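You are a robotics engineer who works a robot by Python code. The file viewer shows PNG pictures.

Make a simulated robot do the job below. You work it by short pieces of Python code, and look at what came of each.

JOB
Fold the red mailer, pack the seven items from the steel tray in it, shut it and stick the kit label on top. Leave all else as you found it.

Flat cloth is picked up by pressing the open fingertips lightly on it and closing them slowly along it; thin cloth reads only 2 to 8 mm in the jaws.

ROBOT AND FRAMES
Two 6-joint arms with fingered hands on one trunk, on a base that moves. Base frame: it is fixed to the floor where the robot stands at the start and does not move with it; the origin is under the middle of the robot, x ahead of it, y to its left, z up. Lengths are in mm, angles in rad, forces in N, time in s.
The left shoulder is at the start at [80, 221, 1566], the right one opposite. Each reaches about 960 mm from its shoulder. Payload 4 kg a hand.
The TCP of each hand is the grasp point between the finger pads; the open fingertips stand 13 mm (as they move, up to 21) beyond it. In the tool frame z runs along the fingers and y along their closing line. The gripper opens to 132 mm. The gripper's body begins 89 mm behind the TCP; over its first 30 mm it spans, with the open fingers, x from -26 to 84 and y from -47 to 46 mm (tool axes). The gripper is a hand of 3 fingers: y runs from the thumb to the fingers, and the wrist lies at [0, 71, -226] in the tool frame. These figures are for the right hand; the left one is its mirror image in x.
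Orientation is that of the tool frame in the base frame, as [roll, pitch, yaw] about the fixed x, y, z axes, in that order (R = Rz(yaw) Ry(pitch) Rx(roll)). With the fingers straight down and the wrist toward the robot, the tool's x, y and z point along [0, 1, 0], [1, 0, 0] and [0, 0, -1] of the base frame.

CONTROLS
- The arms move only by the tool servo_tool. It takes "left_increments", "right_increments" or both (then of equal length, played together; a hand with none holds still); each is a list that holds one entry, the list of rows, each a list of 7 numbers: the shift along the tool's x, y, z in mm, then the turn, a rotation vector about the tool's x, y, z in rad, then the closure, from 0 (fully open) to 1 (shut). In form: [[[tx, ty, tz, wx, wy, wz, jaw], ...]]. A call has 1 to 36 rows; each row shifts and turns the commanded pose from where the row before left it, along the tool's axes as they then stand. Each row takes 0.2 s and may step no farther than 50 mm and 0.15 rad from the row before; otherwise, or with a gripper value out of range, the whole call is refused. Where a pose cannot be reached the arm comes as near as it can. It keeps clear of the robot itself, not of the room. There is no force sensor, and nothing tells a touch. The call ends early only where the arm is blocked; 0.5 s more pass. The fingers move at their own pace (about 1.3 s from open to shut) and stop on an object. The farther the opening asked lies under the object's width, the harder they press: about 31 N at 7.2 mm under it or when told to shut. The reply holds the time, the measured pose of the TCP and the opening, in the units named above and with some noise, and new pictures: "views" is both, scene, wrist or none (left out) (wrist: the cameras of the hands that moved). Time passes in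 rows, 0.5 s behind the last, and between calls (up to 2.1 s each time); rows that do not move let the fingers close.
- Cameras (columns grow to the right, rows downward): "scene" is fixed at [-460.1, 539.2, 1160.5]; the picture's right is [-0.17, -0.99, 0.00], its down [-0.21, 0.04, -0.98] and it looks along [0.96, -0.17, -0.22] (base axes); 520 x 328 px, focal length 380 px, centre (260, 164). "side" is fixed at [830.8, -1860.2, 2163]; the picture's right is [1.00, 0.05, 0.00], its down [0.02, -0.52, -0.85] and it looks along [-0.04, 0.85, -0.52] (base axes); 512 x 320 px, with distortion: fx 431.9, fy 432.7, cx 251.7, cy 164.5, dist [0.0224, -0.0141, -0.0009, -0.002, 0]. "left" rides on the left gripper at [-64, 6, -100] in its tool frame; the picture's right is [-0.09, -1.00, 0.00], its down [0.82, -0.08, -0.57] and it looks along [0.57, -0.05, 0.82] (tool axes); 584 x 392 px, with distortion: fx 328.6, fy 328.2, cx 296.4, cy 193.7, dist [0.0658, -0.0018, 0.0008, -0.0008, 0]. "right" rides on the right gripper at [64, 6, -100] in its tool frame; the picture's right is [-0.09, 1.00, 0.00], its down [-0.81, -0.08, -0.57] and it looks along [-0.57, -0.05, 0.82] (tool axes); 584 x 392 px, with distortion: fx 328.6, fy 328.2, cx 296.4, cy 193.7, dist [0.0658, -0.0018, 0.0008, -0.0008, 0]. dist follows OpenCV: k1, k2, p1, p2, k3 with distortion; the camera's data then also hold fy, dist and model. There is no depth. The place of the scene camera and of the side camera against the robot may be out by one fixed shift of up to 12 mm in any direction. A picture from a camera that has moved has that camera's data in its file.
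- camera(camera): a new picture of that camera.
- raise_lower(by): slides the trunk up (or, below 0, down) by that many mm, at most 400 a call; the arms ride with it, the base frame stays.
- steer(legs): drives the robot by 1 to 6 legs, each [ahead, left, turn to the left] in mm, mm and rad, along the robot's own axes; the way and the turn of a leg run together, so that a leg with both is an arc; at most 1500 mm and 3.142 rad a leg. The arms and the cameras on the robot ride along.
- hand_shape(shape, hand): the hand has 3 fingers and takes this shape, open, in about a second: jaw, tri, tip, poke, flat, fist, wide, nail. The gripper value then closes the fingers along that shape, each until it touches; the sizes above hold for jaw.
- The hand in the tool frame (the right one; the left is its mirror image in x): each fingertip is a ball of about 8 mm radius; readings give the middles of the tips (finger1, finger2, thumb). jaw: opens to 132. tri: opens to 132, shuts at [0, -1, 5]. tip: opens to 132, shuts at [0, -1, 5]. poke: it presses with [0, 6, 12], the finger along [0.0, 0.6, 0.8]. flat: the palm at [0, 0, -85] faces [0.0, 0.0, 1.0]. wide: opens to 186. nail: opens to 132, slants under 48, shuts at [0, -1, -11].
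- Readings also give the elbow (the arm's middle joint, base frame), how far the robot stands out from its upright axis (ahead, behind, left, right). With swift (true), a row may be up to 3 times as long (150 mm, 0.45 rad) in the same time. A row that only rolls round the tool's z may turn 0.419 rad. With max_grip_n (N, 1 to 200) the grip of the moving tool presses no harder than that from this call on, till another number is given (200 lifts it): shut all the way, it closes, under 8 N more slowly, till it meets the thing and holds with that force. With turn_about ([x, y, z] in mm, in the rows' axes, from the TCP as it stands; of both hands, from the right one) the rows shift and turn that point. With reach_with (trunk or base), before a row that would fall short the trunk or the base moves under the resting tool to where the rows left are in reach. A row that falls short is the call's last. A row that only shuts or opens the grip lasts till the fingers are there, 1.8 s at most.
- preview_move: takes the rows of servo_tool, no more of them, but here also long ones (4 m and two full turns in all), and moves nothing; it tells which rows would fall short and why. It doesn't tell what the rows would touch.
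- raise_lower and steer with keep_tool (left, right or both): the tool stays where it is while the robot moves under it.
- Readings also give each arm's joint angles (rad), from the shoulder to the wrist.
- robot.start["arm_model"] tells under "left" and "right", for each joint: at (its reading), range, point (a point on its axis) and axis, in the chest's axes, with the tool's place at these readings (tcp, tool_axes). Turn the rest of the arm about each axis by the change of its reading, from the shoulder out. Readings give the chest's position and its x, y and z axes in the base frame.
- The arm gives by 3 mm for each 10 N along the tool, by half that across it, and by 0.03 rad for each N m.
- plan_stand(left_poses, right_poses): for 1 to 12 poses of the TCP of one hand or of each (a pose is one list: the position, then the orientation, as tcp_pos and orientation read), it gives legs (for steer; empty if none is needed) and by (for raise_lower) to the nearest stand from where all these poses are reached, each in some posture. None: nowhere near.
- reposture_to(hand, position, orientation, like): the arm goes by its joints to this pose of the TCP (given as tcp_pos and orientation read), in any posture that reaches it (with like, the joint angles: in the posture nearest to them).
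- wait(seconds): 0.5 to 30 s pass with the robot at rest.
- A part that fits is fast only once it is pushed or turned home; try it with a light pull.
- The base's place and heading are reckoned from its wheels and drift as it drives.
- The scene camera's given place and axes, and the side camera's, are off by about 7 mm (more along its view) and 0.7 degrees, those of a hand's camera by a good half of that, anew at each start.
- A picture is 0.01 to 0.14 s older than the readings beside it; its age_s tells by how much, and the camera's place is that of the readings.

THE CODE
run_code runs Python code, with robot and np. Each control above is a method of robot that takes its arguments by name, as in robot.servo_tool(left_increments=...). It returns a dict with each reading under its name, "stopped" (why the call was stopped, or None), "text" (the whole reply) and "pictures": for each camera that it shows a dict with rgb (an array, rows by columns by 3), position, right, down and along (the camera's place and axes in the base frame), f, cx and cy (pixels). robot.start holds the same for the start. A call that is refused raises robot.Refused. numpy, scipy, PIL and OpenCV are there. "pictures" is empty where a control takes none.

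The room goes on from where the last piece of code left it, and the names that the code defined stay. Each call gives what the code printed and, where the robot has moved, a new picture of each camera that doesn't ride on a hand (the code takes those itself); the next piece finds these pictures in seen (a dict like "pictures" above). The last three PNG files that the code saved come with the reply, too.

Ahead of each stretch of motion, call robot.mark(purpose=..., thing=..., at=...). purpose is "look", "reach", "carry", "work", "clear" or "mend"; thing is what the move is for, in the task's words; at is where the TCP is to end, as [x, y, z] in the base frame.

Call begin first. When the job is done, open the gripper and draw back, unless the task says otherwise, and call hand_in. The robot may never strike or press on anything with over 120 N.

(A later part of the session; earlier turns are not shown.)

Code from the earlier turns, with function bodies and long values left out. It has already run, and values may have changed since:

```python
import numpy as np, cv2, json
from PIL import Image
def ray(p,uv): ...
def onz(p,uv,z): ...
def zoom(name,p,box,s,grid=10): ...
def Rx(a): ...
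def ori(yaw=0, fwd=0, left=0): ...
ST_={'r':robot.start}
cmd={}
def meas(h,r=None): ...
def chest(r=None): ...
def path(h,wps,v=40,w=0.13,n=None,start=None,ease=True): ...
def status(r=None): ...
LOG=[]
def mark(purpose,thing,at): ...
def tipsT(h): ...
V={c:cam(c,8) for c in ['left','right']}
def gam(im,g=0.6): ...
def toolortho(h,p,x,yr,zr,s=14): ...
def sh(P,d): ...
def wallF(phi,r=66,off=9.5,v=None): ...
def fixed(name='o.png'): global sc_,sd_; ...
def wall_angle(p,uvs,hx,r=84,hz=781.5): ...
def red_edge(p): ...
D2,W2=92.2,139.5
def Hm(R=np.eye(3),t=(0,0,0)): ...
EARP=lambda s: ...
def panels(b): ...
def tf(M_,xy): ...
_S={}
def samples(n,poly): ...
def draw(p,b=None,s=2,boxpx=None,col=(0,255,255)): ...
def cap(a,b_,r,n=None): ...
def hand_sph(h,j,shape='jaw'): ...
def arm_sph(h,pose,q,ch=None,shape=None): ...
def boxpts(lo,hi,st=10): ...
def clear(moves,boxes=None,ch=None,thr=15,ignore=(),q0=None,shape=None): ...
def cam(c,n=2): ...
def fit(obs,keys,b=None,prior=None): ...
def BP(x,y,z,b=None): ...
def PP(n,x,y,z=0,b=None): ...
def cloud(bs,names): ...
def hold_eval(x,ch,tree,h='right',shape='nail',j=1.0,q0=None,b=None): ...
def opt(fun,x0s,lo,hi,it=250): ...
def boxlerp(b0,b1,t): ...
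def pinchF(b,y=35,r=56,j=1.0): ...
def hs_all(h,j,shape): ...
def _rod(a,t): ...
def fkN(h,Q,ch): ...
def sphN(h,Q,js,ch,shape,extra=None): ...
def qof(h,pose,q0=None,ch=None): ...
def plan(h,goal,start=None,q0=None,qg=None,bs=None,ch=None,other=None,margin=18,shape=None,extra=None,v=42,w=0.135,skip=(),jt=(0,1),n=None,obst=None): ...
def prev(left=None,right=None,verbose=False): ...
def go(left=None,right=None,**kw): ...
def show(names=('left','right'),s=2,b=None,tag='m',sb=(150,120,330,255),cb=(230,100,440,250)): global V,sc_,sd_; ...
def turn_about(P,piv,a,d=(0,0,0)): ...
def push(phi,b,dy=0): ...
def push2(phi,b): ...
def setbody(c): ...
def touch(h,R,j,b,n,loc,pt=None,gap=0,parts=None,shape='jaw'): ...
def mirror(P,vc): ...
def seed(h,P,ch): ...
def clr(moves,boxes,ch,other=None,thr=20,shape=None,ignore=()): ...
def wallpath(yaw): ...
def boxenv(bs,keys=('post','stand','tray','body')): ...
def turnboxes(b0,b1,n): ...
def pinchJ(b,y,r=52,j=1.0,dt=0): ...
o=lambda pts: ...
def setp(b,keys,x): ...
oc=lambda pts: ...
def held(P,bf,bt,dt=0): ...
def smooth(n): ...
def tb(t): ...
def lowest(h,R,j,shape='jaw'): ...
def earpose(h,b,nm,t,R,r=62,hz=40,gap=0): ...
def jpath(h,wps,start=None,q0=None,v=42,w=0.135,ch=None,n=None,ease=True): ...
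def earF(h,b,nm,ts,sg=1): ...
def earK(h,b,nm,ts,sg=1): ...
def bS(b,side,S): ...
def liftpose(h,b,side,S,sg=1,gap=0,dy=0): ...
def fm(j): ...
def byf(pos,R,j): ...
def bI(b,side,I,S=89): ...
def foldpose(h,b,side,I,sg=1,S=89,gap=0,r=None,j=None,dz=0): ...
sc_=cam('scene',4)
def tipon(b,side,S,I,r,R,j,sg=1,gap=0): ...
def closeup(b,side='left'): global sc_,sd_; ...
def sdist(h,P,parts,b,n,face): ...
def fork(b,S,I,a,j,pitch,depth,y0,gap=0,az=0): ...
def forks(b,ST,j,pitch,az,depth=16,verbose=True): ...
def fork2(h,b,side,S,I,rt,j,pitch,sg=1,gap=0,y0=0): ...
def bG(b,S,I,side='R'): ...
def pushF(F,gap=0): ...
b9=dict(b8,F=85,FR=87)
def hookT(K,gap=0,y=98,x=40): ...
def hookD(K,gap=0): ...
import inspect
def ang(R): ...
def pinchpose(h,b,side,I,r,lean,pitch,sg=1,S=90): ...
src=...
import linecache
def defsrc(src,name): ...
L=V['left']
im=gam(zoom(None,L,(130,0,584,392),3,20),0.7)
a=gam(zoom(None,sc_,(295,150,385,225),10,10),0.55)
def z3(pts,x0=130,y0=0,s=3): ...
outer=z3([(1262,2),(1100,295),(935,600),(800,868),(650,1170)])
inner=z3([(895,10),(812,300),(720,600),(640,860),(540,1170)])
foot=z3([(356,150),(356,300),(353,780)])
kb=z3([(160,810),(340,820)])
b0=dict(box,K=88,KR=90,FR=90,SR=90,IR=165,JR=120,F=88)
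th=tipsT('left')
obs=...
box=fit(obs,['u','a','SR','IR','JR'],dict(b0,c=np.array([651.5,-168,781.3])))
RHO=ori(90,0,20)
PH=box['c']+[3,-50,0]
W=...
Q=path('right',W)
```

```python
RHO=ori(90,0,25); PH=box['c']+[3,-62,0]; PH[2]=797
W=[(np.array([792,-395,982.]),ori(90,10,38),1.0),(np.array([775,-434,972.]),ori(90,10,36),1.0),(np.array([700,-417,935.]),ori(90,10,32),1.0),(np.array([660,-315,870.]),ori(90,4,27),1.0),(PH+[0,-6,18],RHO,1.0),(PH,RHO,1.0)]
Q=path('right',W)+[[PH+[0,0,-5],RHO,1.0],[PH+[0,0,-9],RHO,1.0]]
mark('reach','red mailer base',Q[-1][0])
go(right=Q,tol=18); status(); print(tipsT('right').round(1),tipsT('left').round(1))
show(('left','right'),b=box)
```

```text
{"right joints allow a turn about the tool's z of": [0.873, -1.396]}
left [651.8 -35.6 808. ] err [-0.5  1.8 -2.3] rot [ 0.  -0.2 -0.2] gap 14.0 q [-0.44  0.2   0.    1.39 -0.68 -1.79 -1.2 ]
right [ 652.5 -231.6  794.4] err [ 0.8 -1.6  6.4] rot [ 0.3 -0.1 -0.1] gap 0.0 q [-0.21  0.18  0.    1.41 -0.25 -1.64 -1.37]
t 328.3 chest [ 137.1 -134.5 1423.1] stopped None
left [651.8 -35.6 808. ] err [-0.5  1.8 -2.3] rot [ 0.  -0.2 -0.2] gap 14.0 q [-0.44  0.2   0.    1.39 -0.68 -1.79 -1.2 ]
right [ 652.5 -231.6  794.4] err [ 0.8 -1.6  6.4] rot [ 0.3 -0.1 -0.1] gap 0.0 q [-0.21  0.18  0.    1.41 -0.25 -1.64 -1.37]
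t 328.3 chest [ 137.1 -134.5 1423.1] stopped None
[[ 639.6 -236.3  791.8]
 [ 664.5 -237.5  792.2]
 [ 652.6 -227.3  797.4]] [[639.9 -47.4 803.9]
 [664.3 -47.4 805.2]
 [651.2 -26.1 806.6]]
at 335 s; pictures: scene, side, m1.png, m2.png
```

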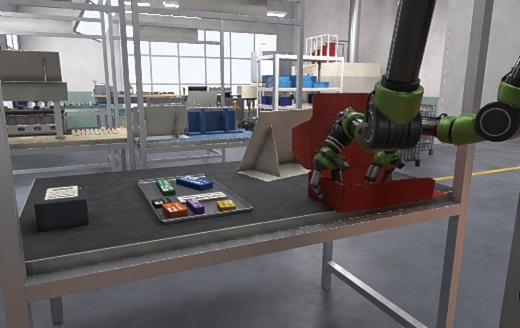

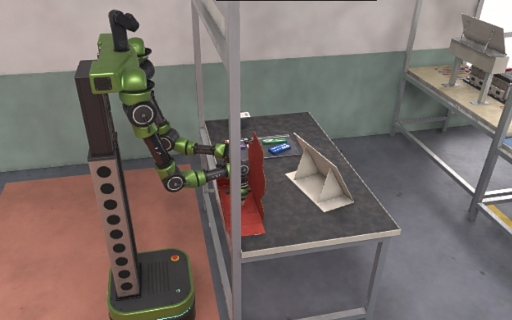

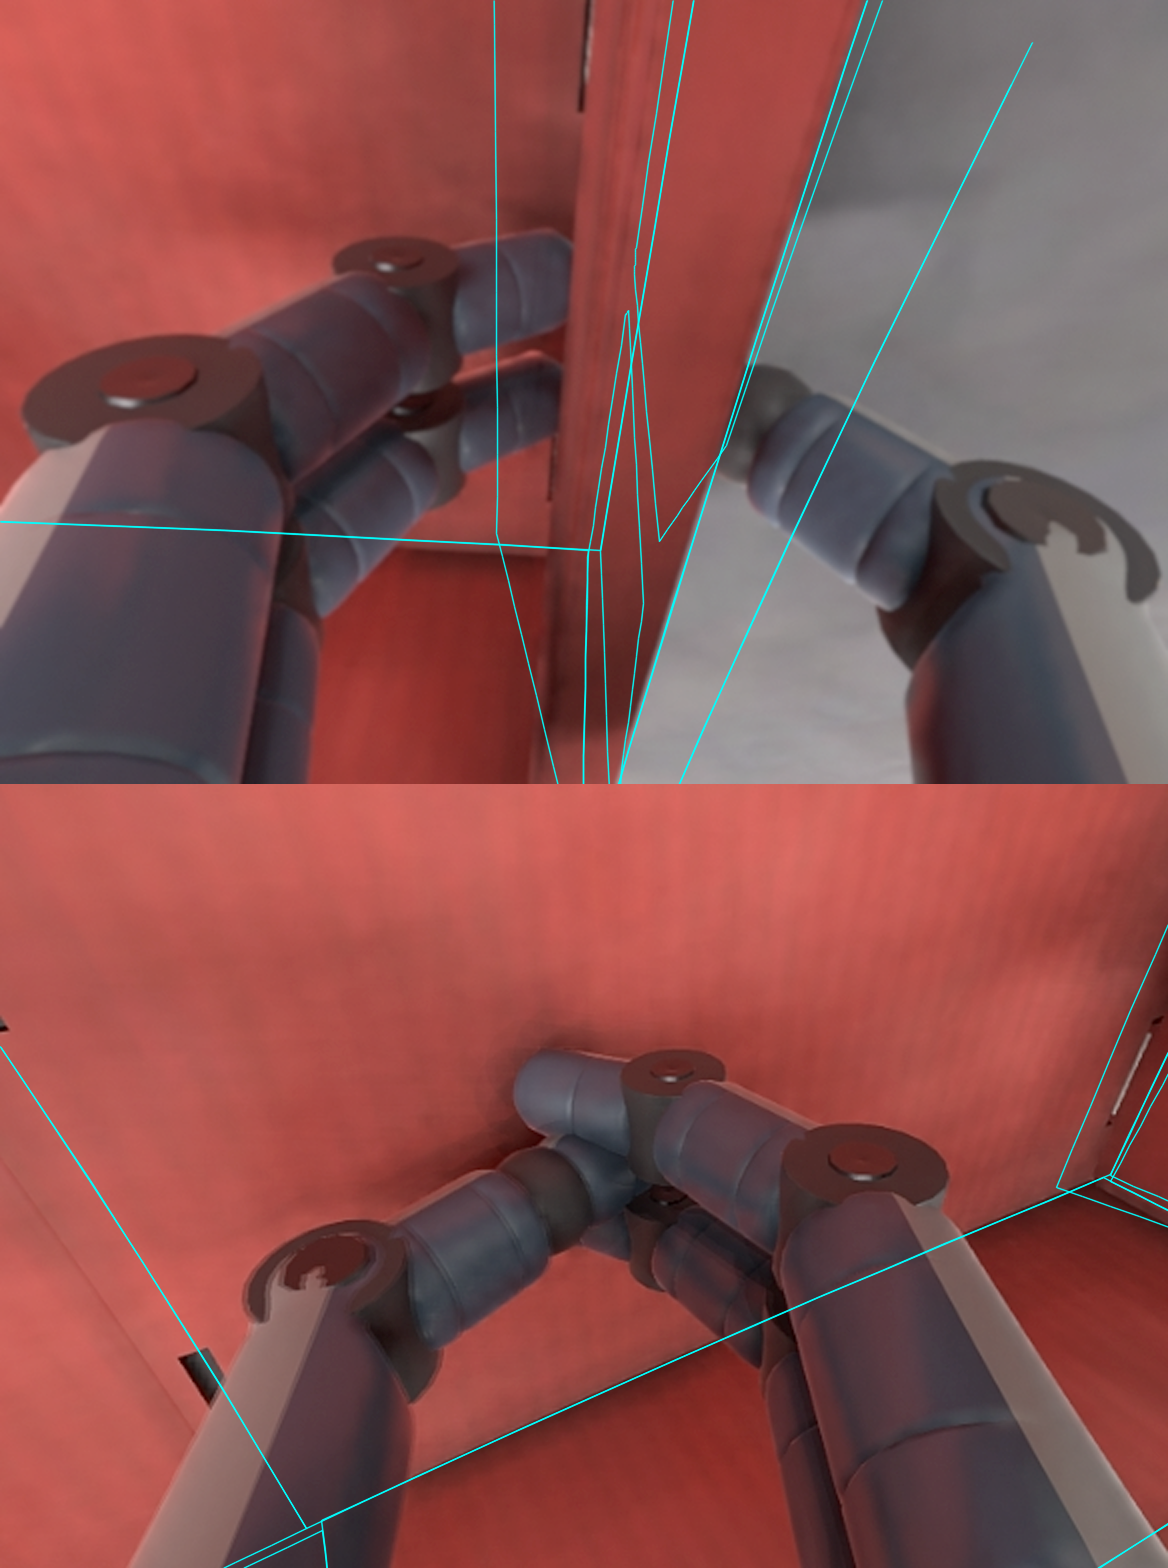

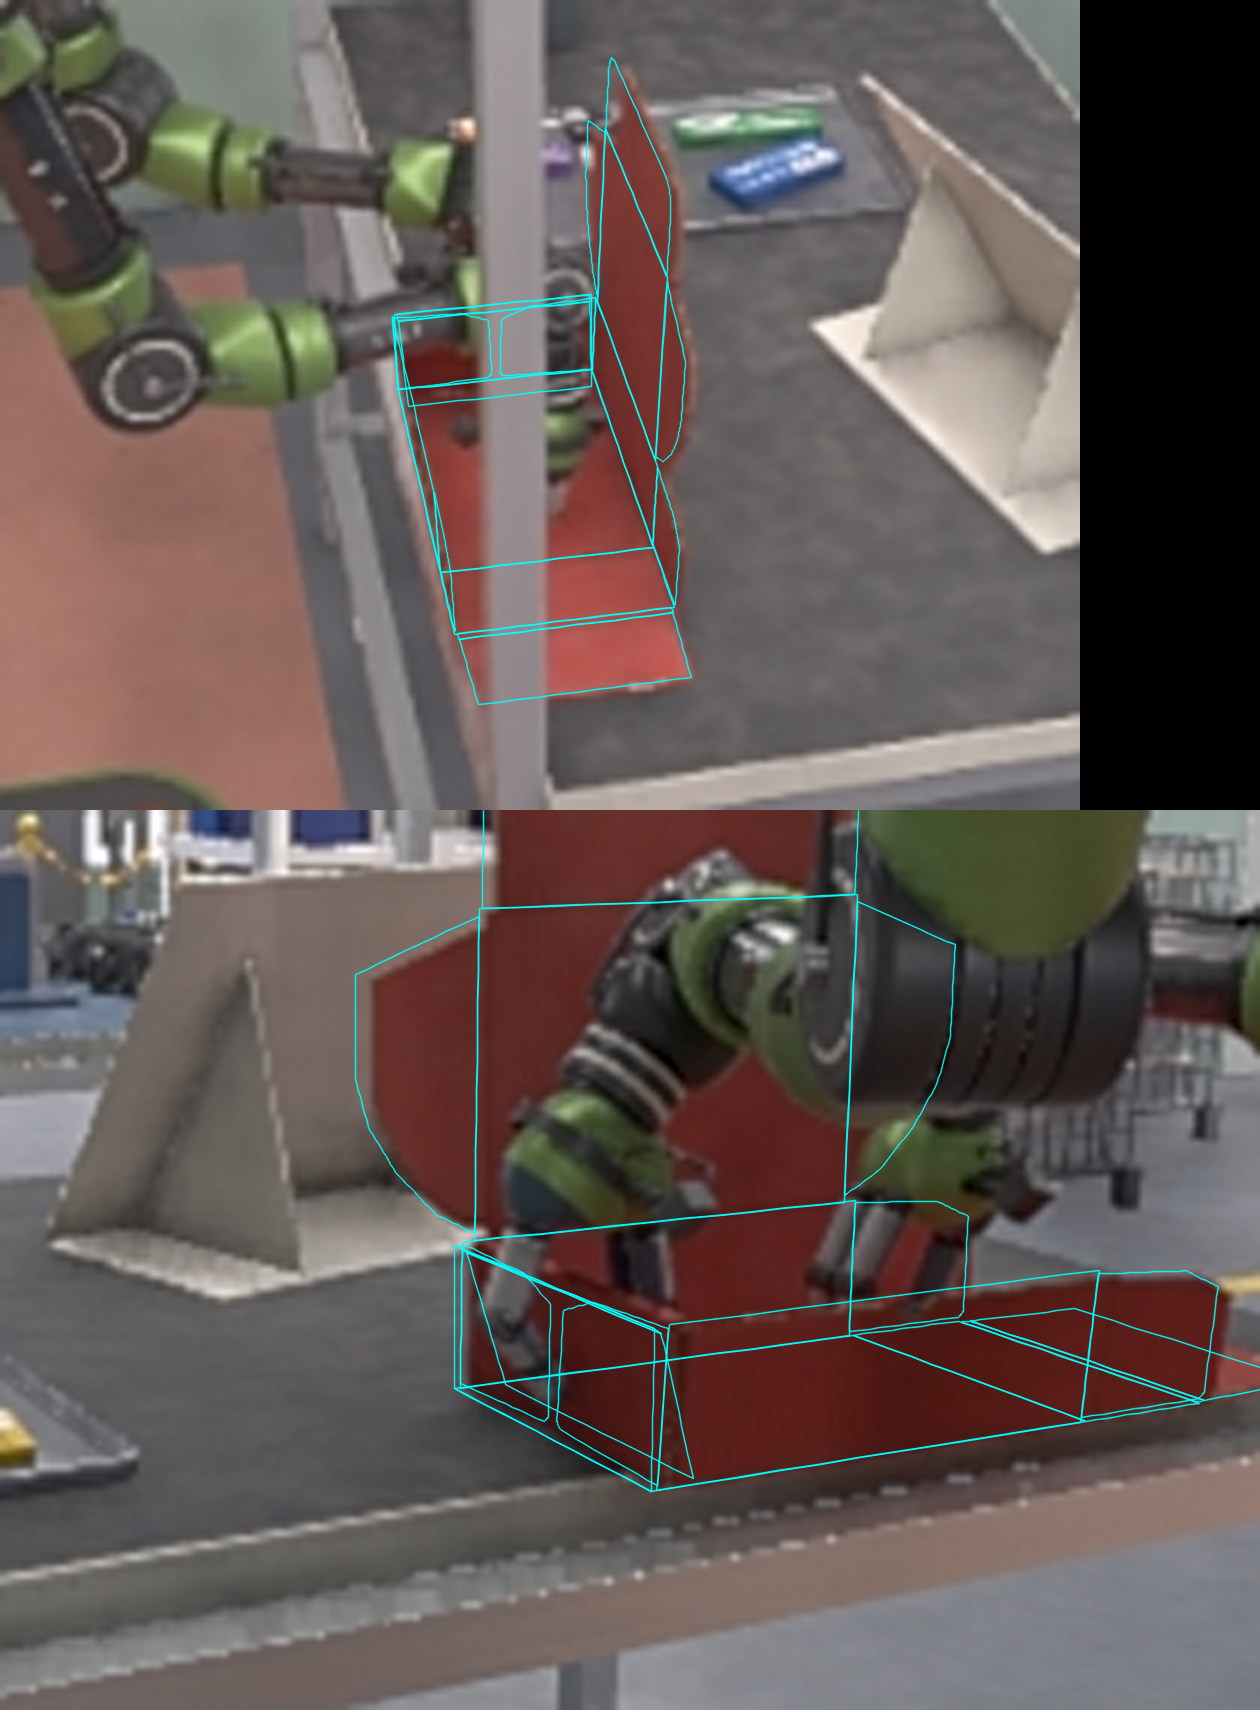

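```python
print([k for k in ST_['r'].keys()]); print(ST_['r']['text'][-1500:])
L=V['left']; Rr=V['right']
a=gam(zoom(None,L,(260,0,330,80),8,10),0.6); b_=gam(zoom(None,L,(245,205,315,285),8,10),0.6); c=gam(zoom(None,Rr,(514,100,584,180),8,10),0.6)
Image.fromarray(np.hstack([a,b_,c])).save('z1.png')
```

```text
['stopped', 'text', 'time_s', 'left_tcp_pos', 'left_orientation', 'left_finger_gap', 'left_shape', 'left_fingertips', 'left_joint angles', 'left_elbow', 'right_tcp_pos', 'right_orientation', 'right_finger_gap', 'right_shape', 'right_fingertips', 'right_joint angles', 'right_elbow', "right joints allow a turn about the tool's z of", 'trunk travel left (down, up)', 'robot x, y, heading', 'stands out', 'chest position', 'chest axes', 'pictures']
time_s: 328.3
left_tcp_pos: [637.7, 139.3, 808.0]
left_orientation: [3.142, -0.091, 0.258]
left_finger_gap: 14.0
left_shape: jaw
left_fingertips: [[-12.0, 11.9, 3.0], [12.4, 11.6, 3.9], [-0.8, -9.5, 1.3]]
left_joint angles: [-0.435, 0.204, 0.0, 1.388, -0.681, -1.791, -1.196]
left_elbow: [298.0, 121.1, 1064.4]
right_tcp_pos: [690.6, -49.4, 794.4]
right_orientation: [2.7, 0.002, -2.874]
right_finger_gap: 0.0
right_shape: jaw
right_fingertips: [[12.9, -5.4, 0.3], [-12.0, -6.3, -0.5], [-0.1, 5.2, -0.9]]
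right_joint angles: [-0.213, 0.175, 0.0, 1.414, -0.251, -1.639, -1.368]
right_elbow: [393.2, -237.4, 1061.1]
right joints allow a turn about the tool's z of: [0.873, -1.396]
trunk travel left (down, up): [-676.0, 164.0]
robot x, y, heading: [170.9, -93.9, 0.262]
stands out: [562.0, 290.0, 316.0, 306.0]
chest position: [168.0, -93.1, 1423.1]
chest axes: [[0.9645, 0.2642, -0.0009], [-0.2642, 0.9645, 0.0], [0.0009, 0.0003, 1.0]]
at 335 s; pictures: z1.png
```

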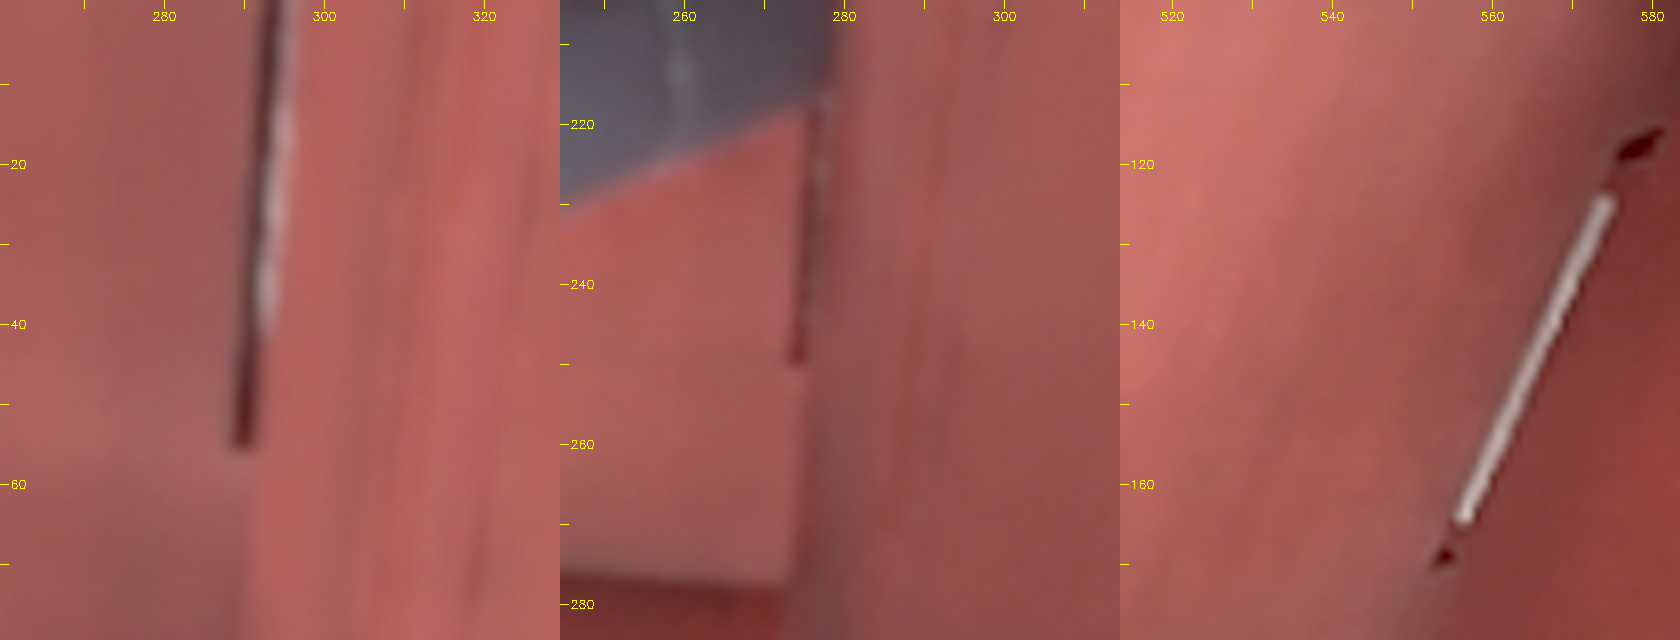

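```python
p0,R0_,_=cmd['left']
Q=[[p0+[0,0,-d],Rx(l)@R0_,1.0] for d,l in [(2,1),(5,3),(7,5)]]
mark('work','red mailer left wall tabs',Q[-1][0])
go(left=Q,tol=18); status(); print(tipsT('left').round(1)); print([k for k in ST_['r'].keys()])
L0,Rr0=L,Rr
L=cam('left',2); Rr=cam('right',3)
a=gam(zoom(None,L,(260,0,330,80),8,10),0.6); b_=gam(zoom(None,L,(245,205,315,285),8,10),0.6); c=gam(zoom(None,Rr,(514,100,584,180),8,10),0.6)
Image.fromarray(np.hstack([a,b_,c])).save('z1.png'); Image.fromarray(gam(zoom(None,L,(0,0,584,392),2,0),0.8)).save('z2.png')
```

```text
{"left joints allow a turn about the tool's z of": [1.745, -0.349]}
left [652.7 -37.8 808.1] err [ 0.5 -0.4  4.8] rot [-0.  -0.3 -0.2] gap 13.5 q [-0.47  0.23  0.    1.32 -0.75 -1.82 -1.17]
right [ 652.8 -231.6  794.5] err [ 1.1 -1.6  6.5] rot [ 0.3 -0.2 -0.1] gap 0.0 q [-0.21  0.18  0.    1.41 -0.25 -1.64 -1.37]
t 337.0 chest [ 135.9 -134.5 1423.5] stopped None
left [652.7 -37.8 808.1] err [ 0.5 -0.4  4.8] rot [-0.  -0.3 -0.2] gap 13.5 q [-0.47  0.23  0.    1.32 -0.75 -1.82 -1.17]
right [ 652.8 -231.6  794.5] err [ 1.1 -1.6  6.5] rot [ 0.3 -0.2 -0.1] gap 0.0 q [-0.21  0.18  0.    1.41 -0.25 -1.64 -1.37]
t 337.0 chest [ 135.9 -134.5 1423.5] stopped None
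[[641.3 -48.  803.6]
 [664.4 -49.3 805.8]
 [653.5 -28.6 807. ]]
['stopped', 'text', 'time_s', 'left_tcp_pos', 'left_orientation', 'left_finger_gap', 'left_shape', 'left_fingertips', 'left_joint angles', 'left_elbow', 'right_tcp_pos', 'right_orientation', 'right_finger_gap', 'right_shape', 'right_fingertips', 'right_joint angles', 'right_elbow', "left joints allow a turn about the tool's z of", 'trunk travel left (down, up)', 'robot x, y, heading', 'stands out', 'chest position', 'chest axes', 'pictures']
at 340 s; pictures: scene, side, z1.png, z2.png
```

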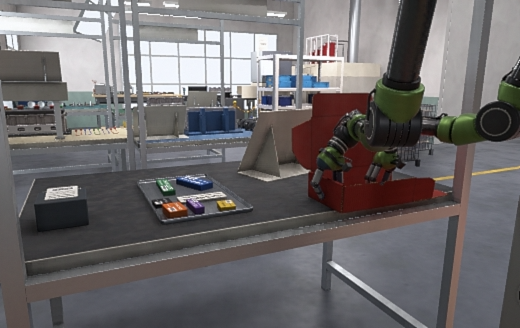

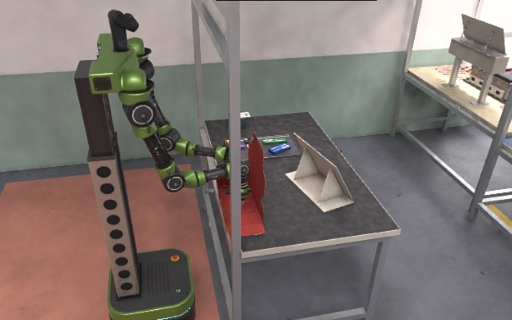

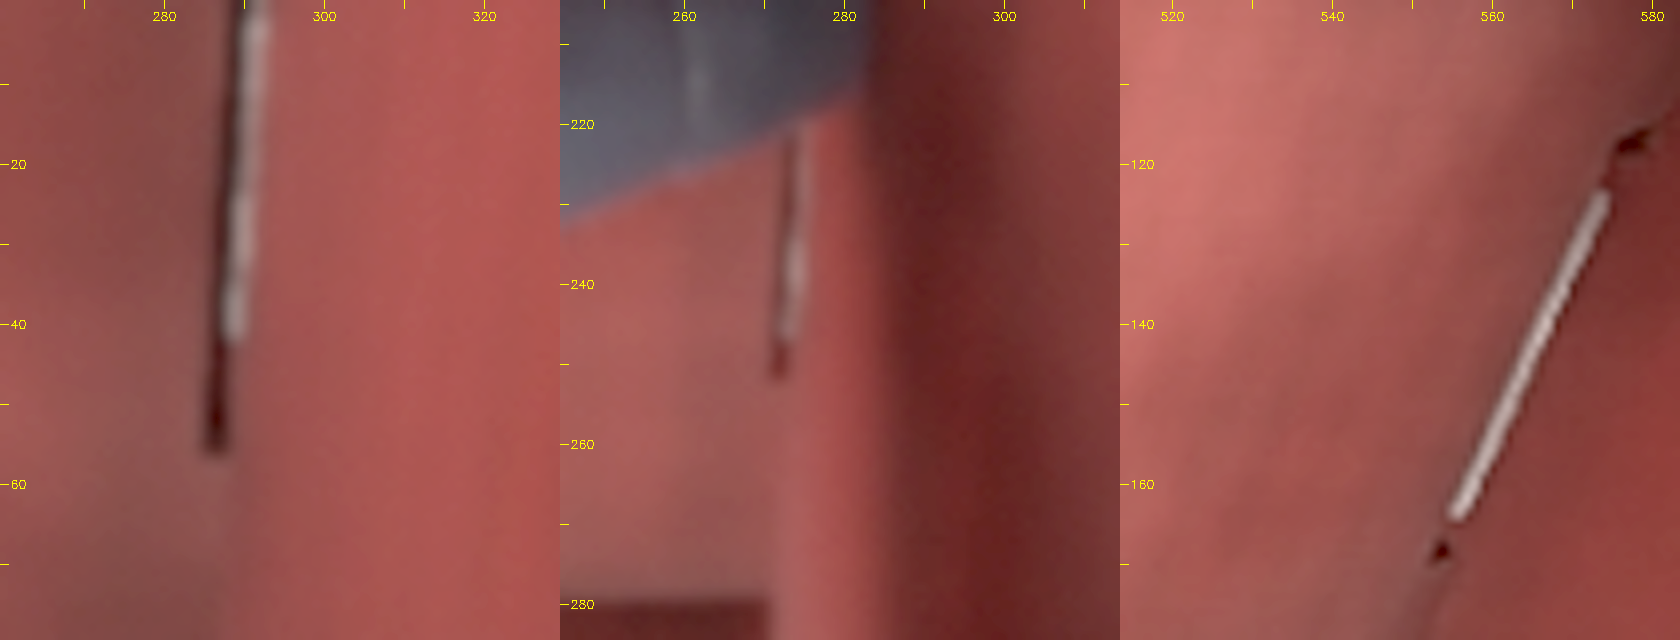

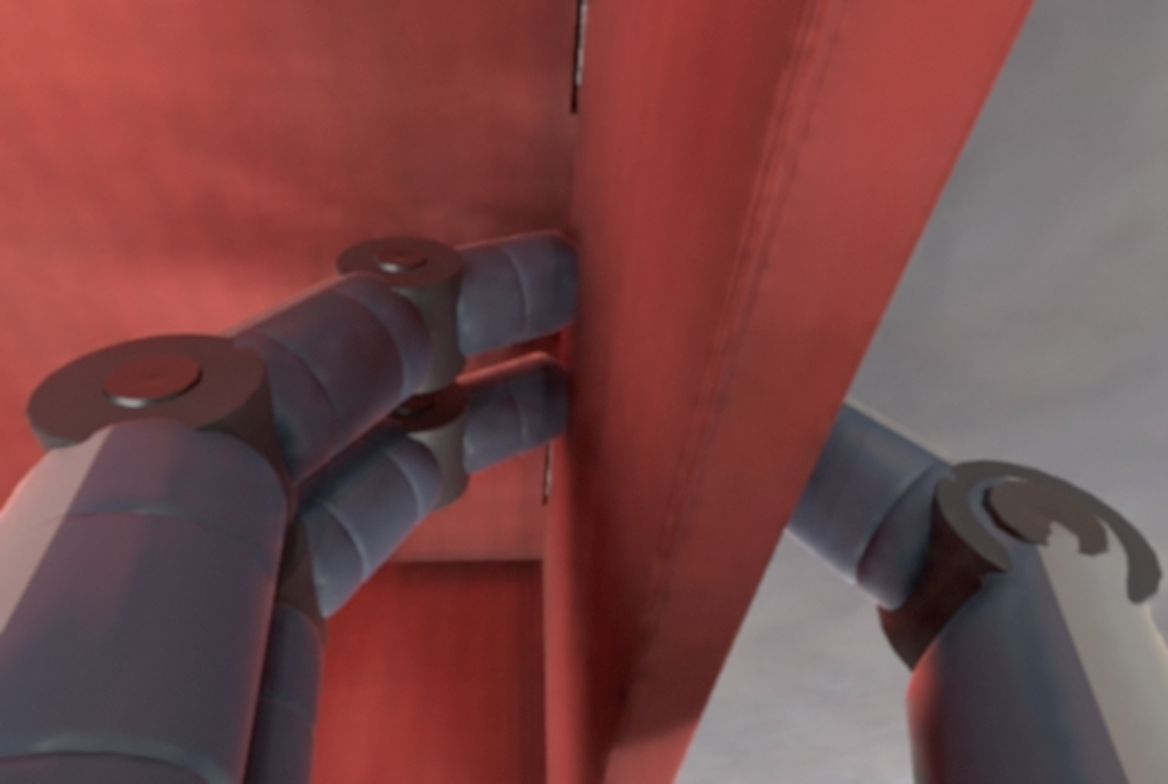

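```python
Image.fromarray(gam(zoom(None,L,(230,0,584,392),4,20),0.7)).save('z1.png')
Rr=cam('right',6); im=gam(zoom(None,Rr,(530,100,584,200),14,10),0.55); Image.fromarray(im).save('z2.png')
for px in [(556,164),(574,124),(553,169),(578,117)]: print(px,onz(Rr,px,782).round(1))
print(Rr['position'].round(1))
```

```text
(556, 164) [712.6 -45.8 782. ]
(574, 124) [685.  -45.4 782. ]
(553, 169) [716.1 -46.7 782. ]
(578, 117) [680.9 -44.5 782. ]
[ 585.4 -269.1  889.9]
at 345 s; pictures: z1.png, z2.png
```

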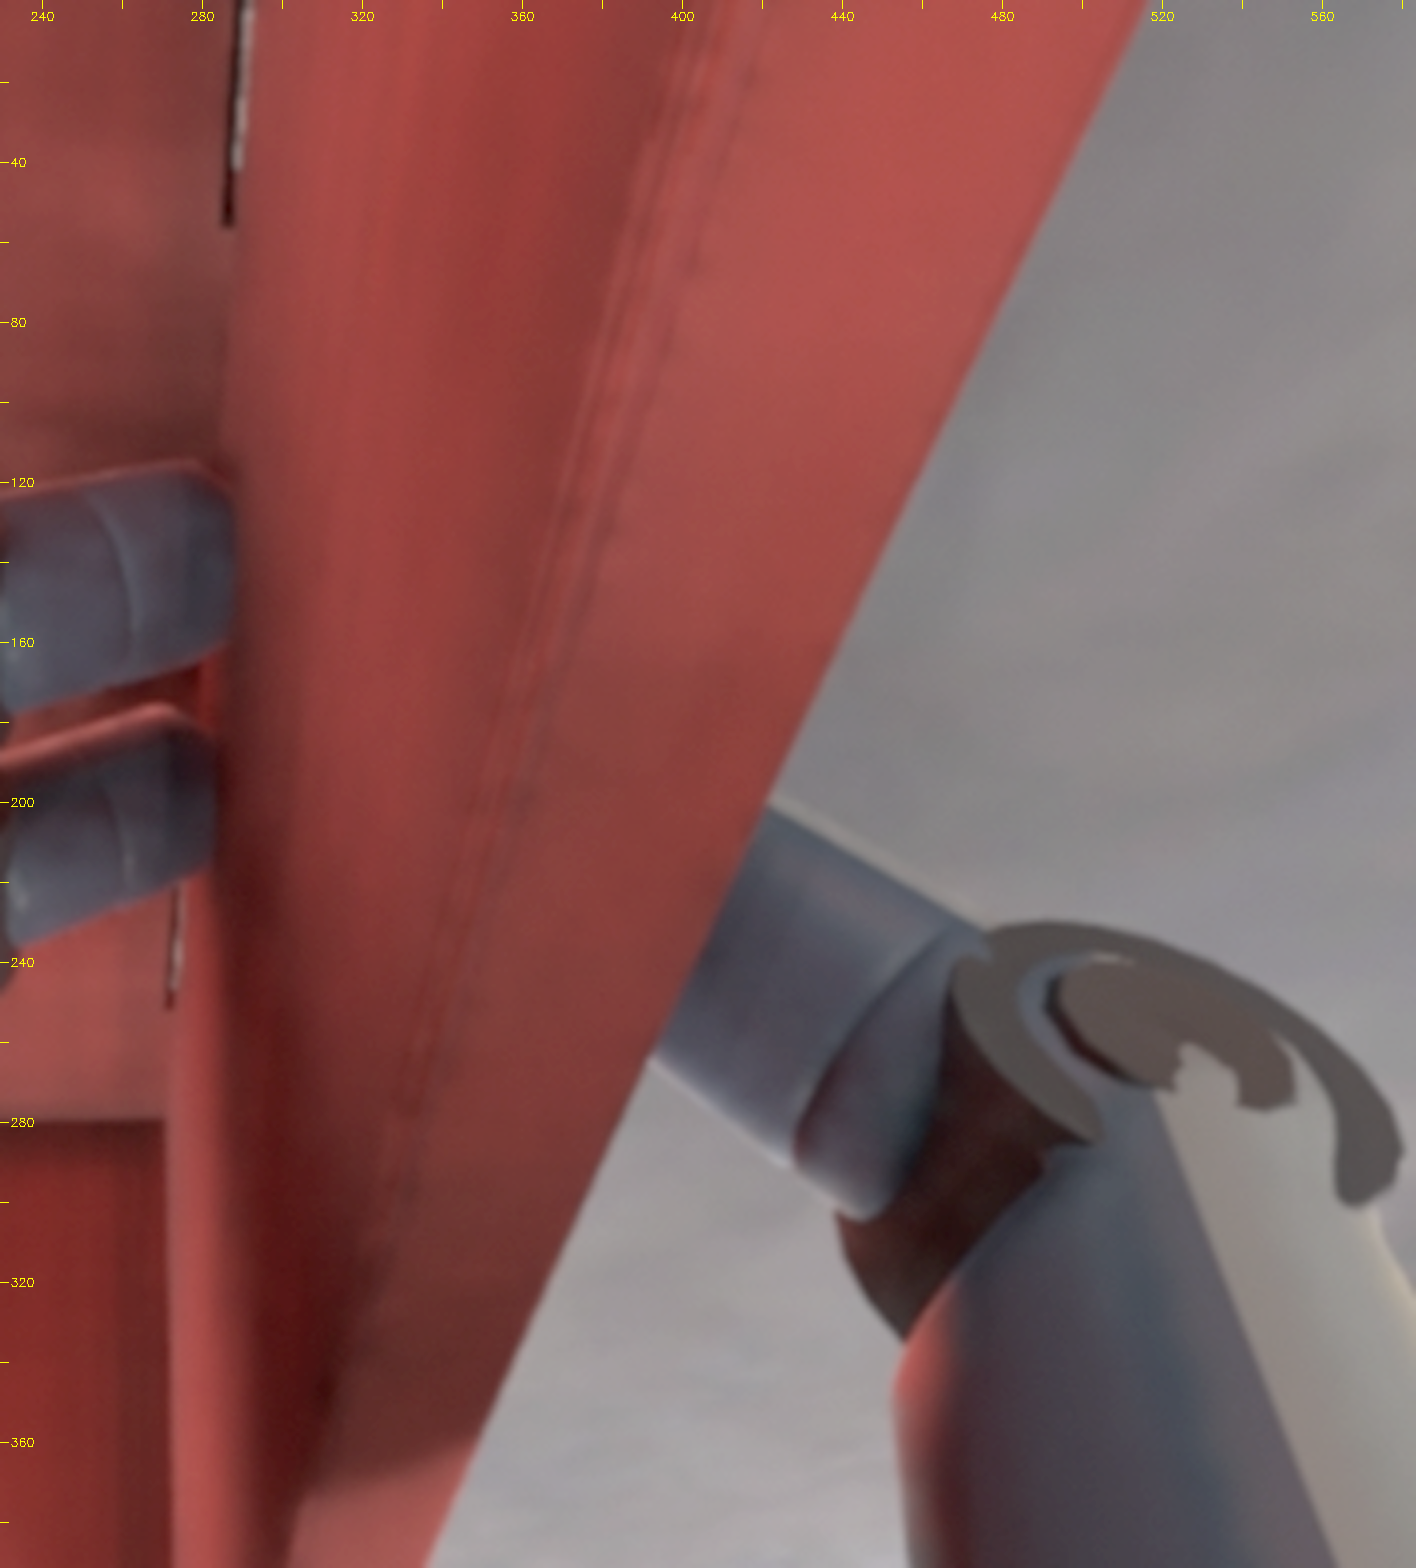

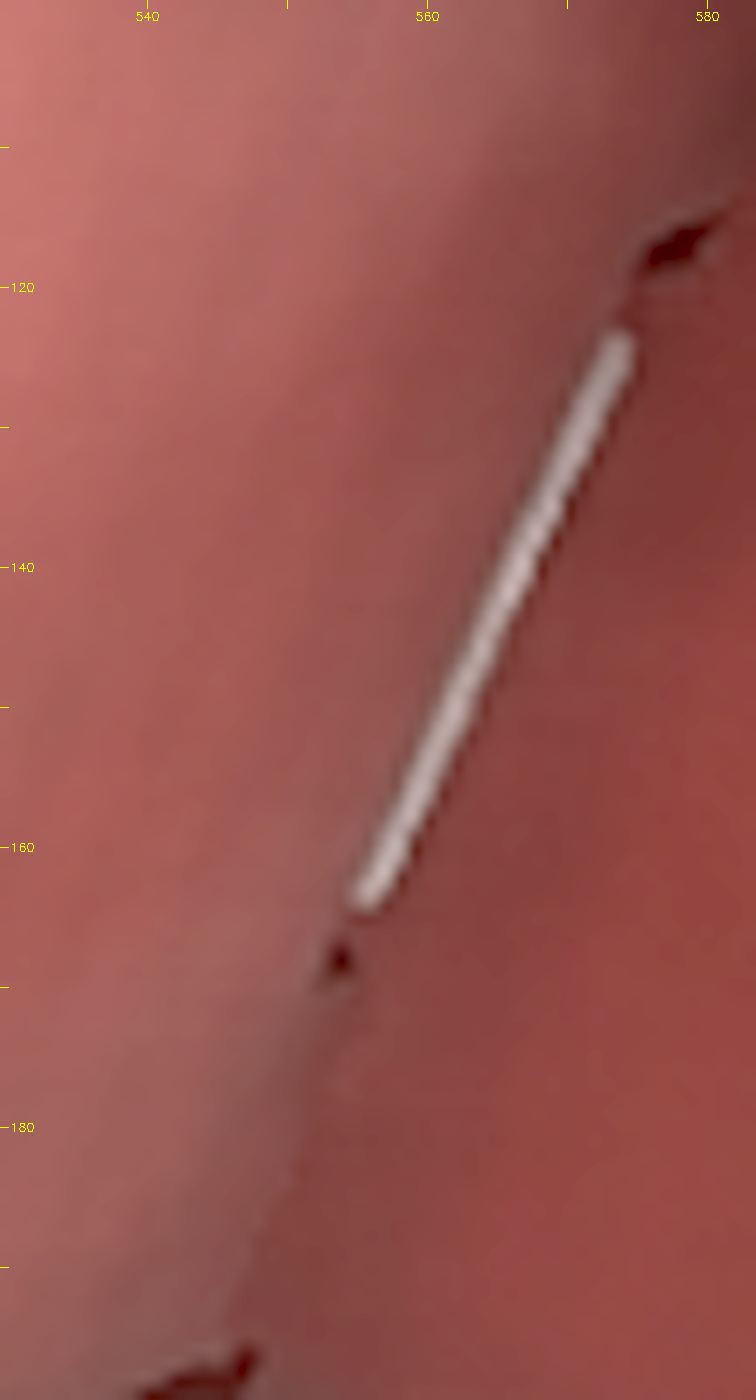

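```python
print(EARP(0))
def camat(h,P,ref):
    p,R=meas(h); q=dict(ref); T_=P[1]@R.T
    q['position']=P[0]+T_@(ref['position']-p)
    for k in ('right','down','along'): q[k]=T_@ref[k]
    return q
rr=[r for r in LOG if abs(r['time_s']-297.9)<0.2][0]
Pold=meas('right',rr); Cq=camat('right',Pold,Rr)
bo=dict(b9,K=88,F=87); M_=panels(bo)['DL'][0]
for px in o([(583,1155),(337,945),(345,880),(375,810),(1110,1012)]):
    d=ray(Cq,np.array(px)/2-.5); t=((M_[:3,3]-Cq['position'])@M_[:3,2])/(d@M_[:3,2]); print(((Cq['position']+t*d-M_[:3,3])@M_[:3,:3]).round(1))
z4=lambda pts:[((x/4+230),(y/4)) for x,y in pts]
obs=[(L,1,'SR',[(82.6,-90,-0.8),(82.6,90,-0.8)],z4([(1143,2),(960,400),(770,795),(595,1180),(427,1560)])),
     (L,1,'IR',[(0,-90,-0.8),(0,90,-0.8)],z4([(680,10),(560,500),(470,880),(300,1500)])),
     (L,1,'base',[(-D2+0.8,-90,0.8),(-D2+0.8,90,0.8)],z4([(5,1120),(160,1120)])),
     (L,1,'base',[(31,-130.8,0.8),(67,-130.8,0.8)],z4([(222,222),(232,10),(164,1005)])),
     (L,1,'base',[(31,-131.2,0.8)],z4([(227,226)])),(L,1,'base',[(-67,-131.2,0.8)],z4([(169,1008)]))]
b2=fit(obs,['u','v','a','SR','JR'],dict(box,IR=180,JR=90,SR=90))
b2=dict(b2,F=86,K=86); show(('left','right'),b=b2)
```

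```text
[[ 0.   2.5]
 [85.   2.5]
 [88.5  6. ]
 [88.5 66. ]
 [63.  77.5]
 [ 0.  82. ]]
[ 72.8 144.8   0. ]
[72.5 70.3  0. ]
[59.  44.1 -0. ]
[34.7  9.5 -0. ]
[  1.6 172.4   0. ]
{'u': 649.2, 'v': -175.4, 'a': -181.1, 'SR': 89.2, 'JR': 85.6} rms px 0.85
at 353 s; pictures: m1.png, m2.png
```

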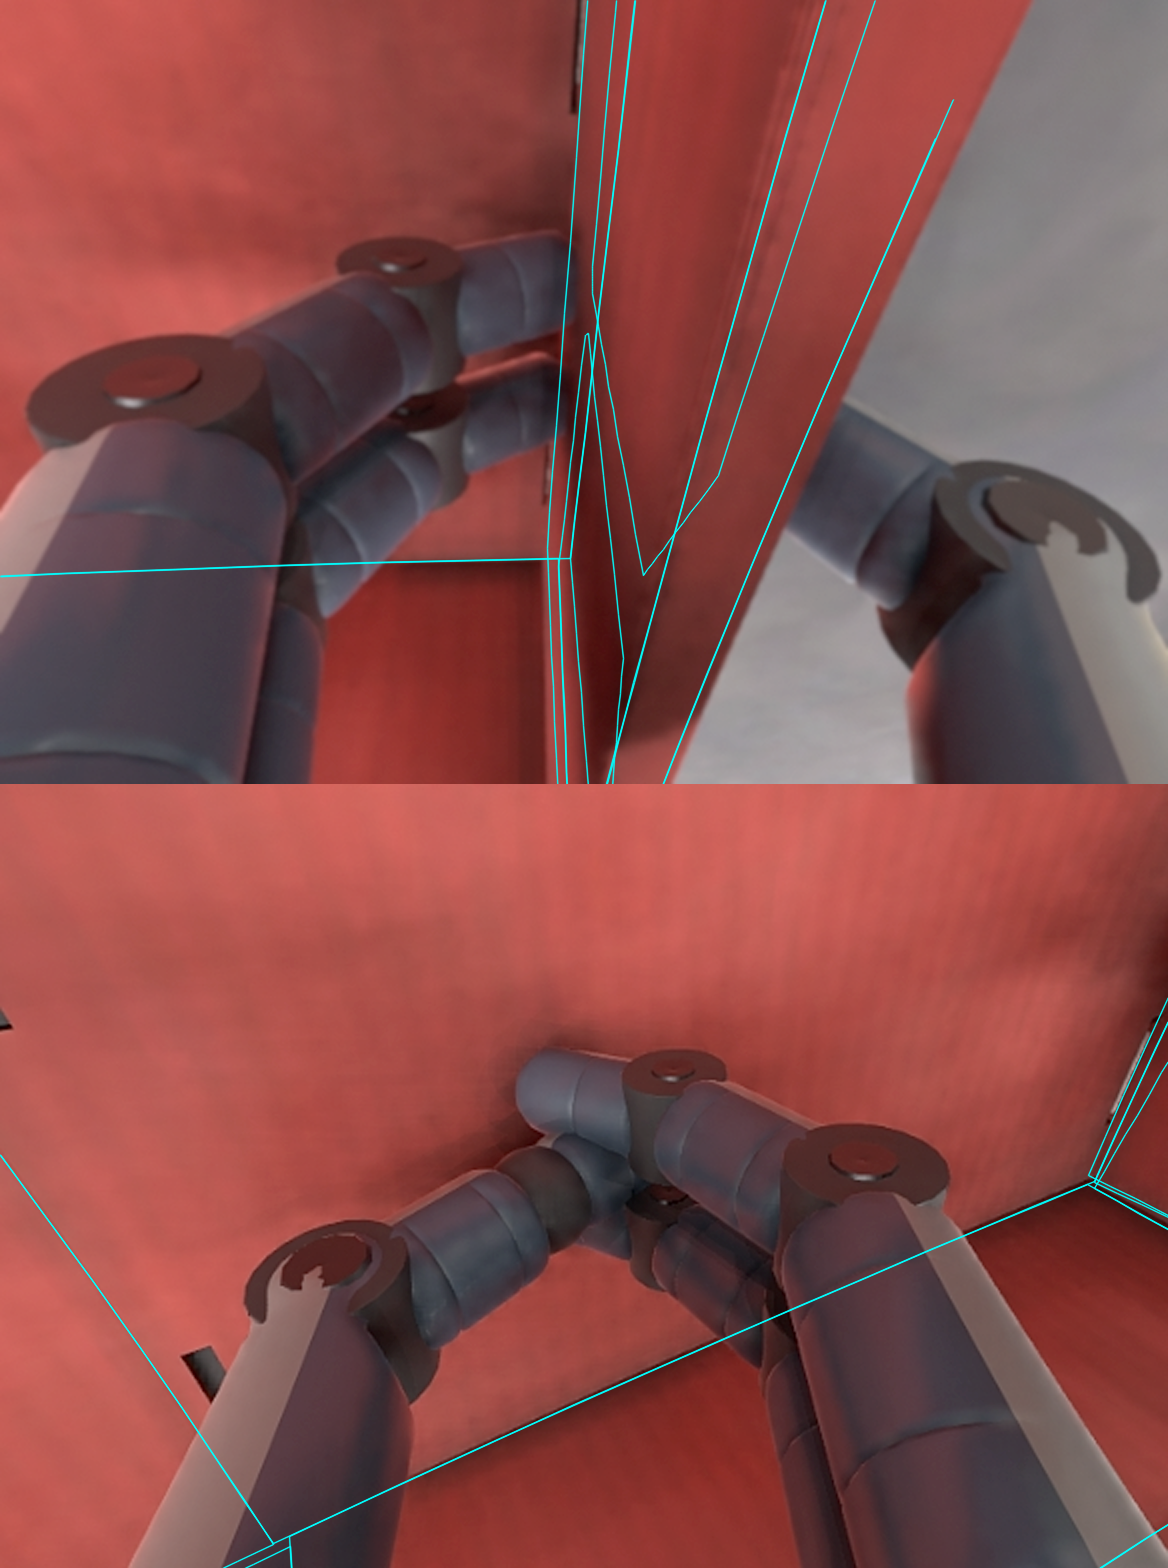

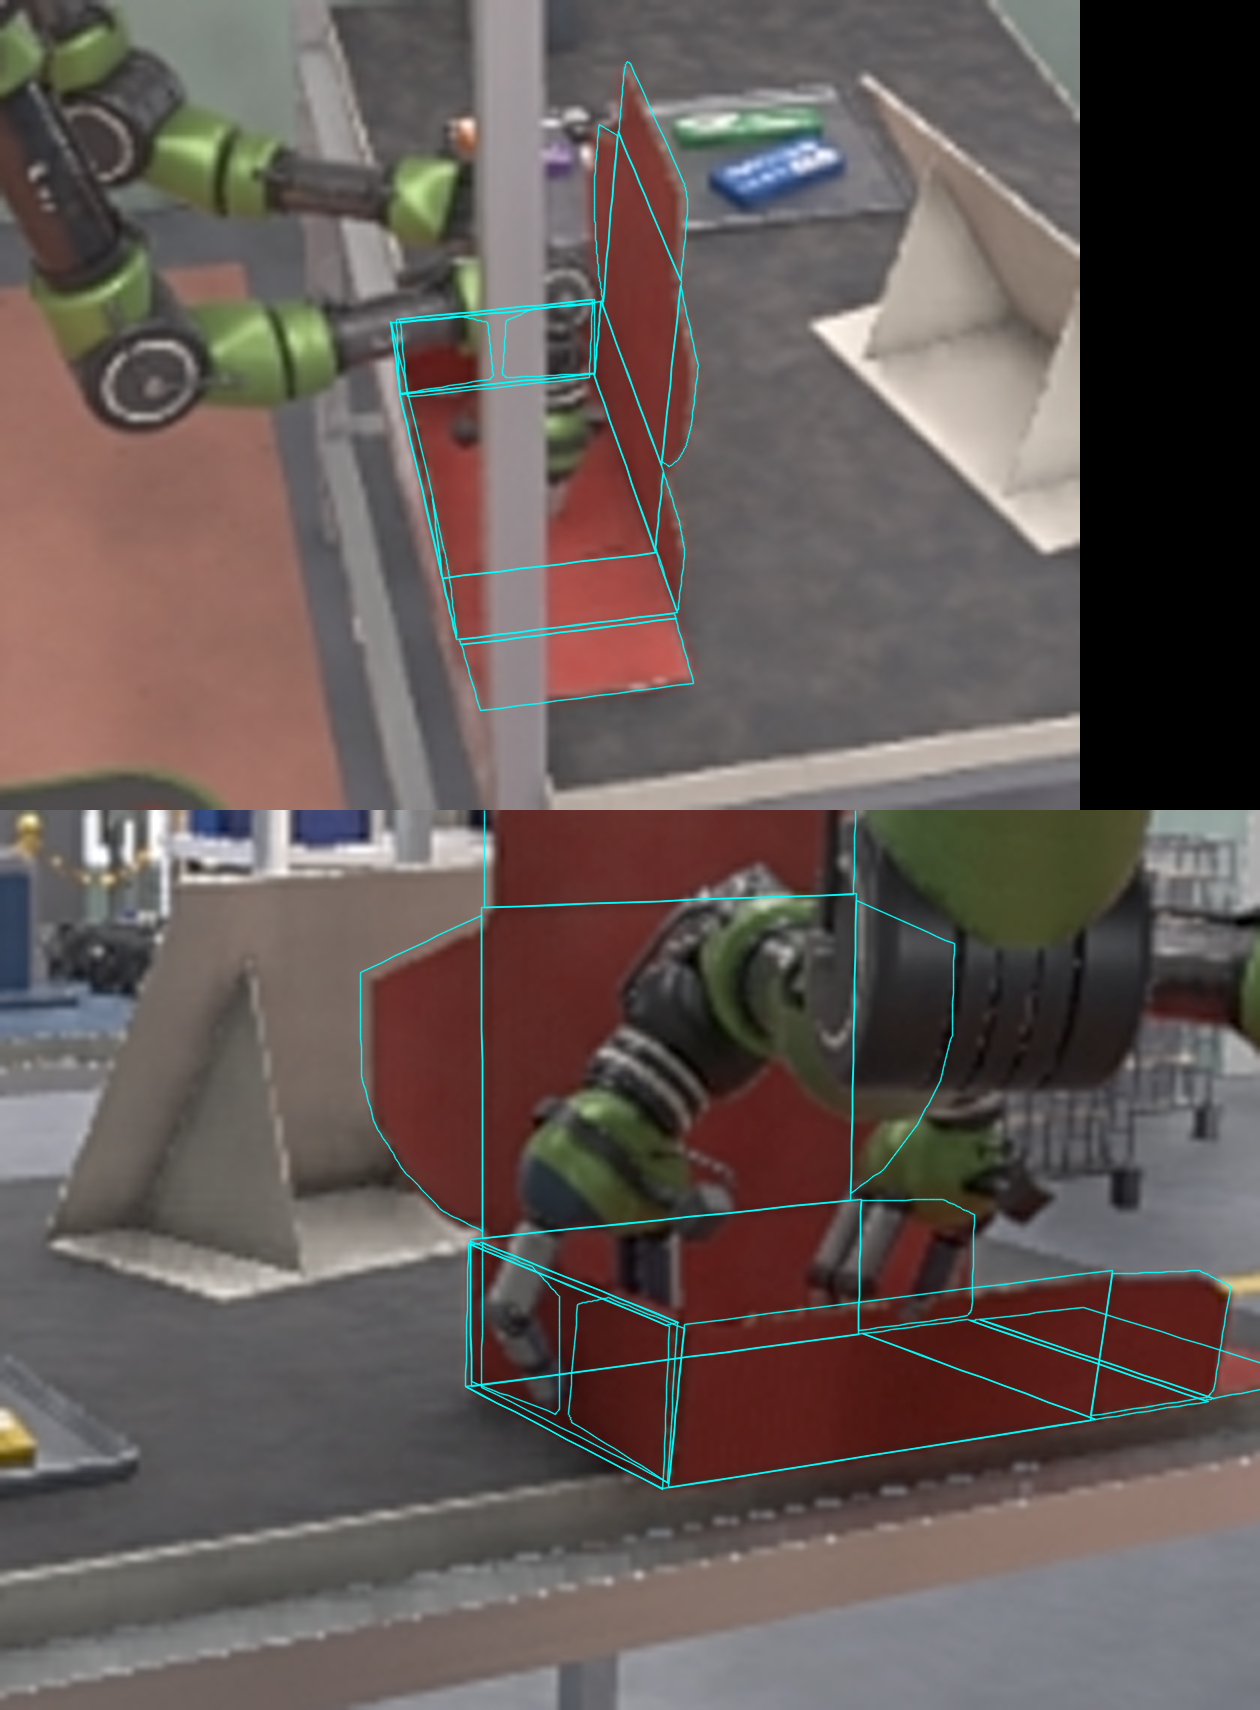

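```python
src=inspect.getsource(panels).replace("[[0,4],[25,17],[50,42],[67,68],[75,95],[75,150],[0,178]]","[[0,3],[35,9],[59,42],[73,70],[73,146],[0,174]]"); defsrc(src,'panels')
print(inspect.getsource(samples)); 
box=dict(b2,F=87,K=87.5,a=-180.8,SR=90,JR=90); box['c']=np.array([649.3,-174.5,781.3])
for k in list(SAMP): 
    if k in('DL','DR'): del SAMP[k]
```

```text
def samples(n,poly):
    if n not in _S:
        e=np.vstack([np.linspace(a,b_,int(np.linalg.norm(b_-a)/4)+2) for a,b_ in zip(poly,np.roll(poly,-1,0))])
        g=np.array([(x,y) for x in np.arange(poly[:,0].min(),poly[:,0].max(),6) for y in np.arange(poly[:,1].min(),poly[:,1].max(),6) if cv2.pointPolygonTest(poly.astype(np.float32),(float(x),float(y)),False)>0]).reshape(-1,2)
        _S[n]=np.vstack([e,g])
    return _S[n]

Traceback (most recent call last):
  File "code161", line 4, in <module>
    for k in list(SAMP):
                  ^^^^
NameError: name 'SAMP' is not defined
at 353 s; pictures: none, as the robot has not moved
```

```python
for k in ('DL','DR'): _S.pop(k,None)
print(EARP(0).tolist(), {k:v.shape for k,v in hand_sph('right',1.0,'jaw').items()})
ts=[0,20,40,60,80,100,120,141]
def eF(t,gap=0): return earpose('right',box,'FL',t,ori(90,np.interp(t,[0,60,143],[22,10,3]),np.interp(t,[0,60,143],[22,30,42])),r=np.interp(t,[0,60,143],[62,60,58]),hz=np.interp(t,[0,60,143],[50,44,38]),gap=gap)
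def eK(t,gap=0): return earpose('right',dict(box,FL=75),'KL',t,ori(90,np.interp(t,[0,40,90,143],[0,-2,0,2]),np.interp(t,[0,60,143],[48,46,46])),r=np.interp(t,[0,60,143],[64,60,58]),hz=np.interp(t,[0,70],[40,34]),gap=gap)
EF=[eF(t) for t in ts]; EK=[eK(t) for t in ts]
for P in EF+EK: print(P[0].round(0),ang(P[1]))
ign=('FR','KR','IR','SR','sR')
clr(dict(right=EF),[dict(box,FL=t) for t in ts],chest(),other=dict(left=cmd['left']),ignore=ign,thr=22)
clr(dict(right=EK),[dict(box,FL=75,KL=t) for t in ts],chest(),other=dict(left=cmd['left']),ignore=ign,thr=22)
```

```text
[[0.0, 2.5], [85.0, 2.5], [88.5, 6.0], [88.5, 66.0], [63.0, 77.5], [0.0, 82.0]] {'f1tip': (6, 4), 'f1': (16, 4), 'f2tip': (6, 4), 'f2': (16, 4), 'thtip': (6, 4), 'th': (16, 4), 'palm': (8, 4), 'cam': (5, 4), 'neck': (6, 4)}
[ 530. -373.  834.] [90. 22. 22.]
[ 551. -376.  834.] [90.  18.  24.7]
[ 572. -373.  833.] [90.  14.  27.3]
[ 592. -362.  832.] [90. 10. 30.]
[ 607. -342.  831.] [90.   8.3 32.9]
[ 614. -323.  830.] [90.   6.6 35.8]
[ 614. -303.  828.] [90.   4.9 38.7]
[ 607. -282.  826.] [90.   3.2 41.7]
[ 765. -380.  824.] [90. -0. 48.]
[ 741. -382.  823.] [90.  -1.  47.3]
[ 717. -375.  822.] [90.  -2.  46.7]
[ 697. -360.  821.] [90.  -1.2 46. ]
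[ 685. -338.  821.] [90.  -0.4 46. ]
[ 681. -318.  821.] [90.   0.4 46. ]
[ 682. -300.  821.] [90.   1.1 46. ]
[ 690. -282.  821.] [90.   1.9 46. ]
r.f1-FL 1@5 | r.f2-FL 1@3 | r.f2tip-FL 2@0 | r.f1tip-FL 3@7 | l.f1tip-base 10@7 | l.thtip-base 11@7 | l.f2tip-base 12@7 | r.thtip-FL 13@0 | r.elbow-body 14@0 | r.th-FL 15@0 | l.f1-base 21@7 | l.f1-table 21@0
{'right': ('miss 0.0 margin 0.39', [0.06, 0.01, 0.0, 1.65, 0.03, -1.62, -1.6]), 'left': ('miss 0.0 margin 0.20', [-0.47, 0.25, 0.0, 1.28, -0.75, -1.81, -1.16])}
r.f1-KL 1@0 | r.f2-KL 1@5 | r.f1tip-KL 3@1 | r.f2tip-KL 3@7 | r.thtip-KL 7@4 | l.f1tip-base 10@7 | l.thtip-base 11@7 | l.f2tip-base 12@7 | r.th-KL 15@0 | r.f2-DL 17@2 | r.f1-DL 19@0 | l.f1-base 21@7 | l.f1-table 21@0
{'right': ('miss 0.0 margin 0.44', [0.08, 0.25, 0.0, 1.3, 0.11, -1.54, -1.64]), 'left': ('miss 0.0 margin 0.20', [-0.47, 0.25, 0.0, 1.28, -0.75, -1.81, -1.16])}
at 353 s; pictures: none, as the robot has not moved
```

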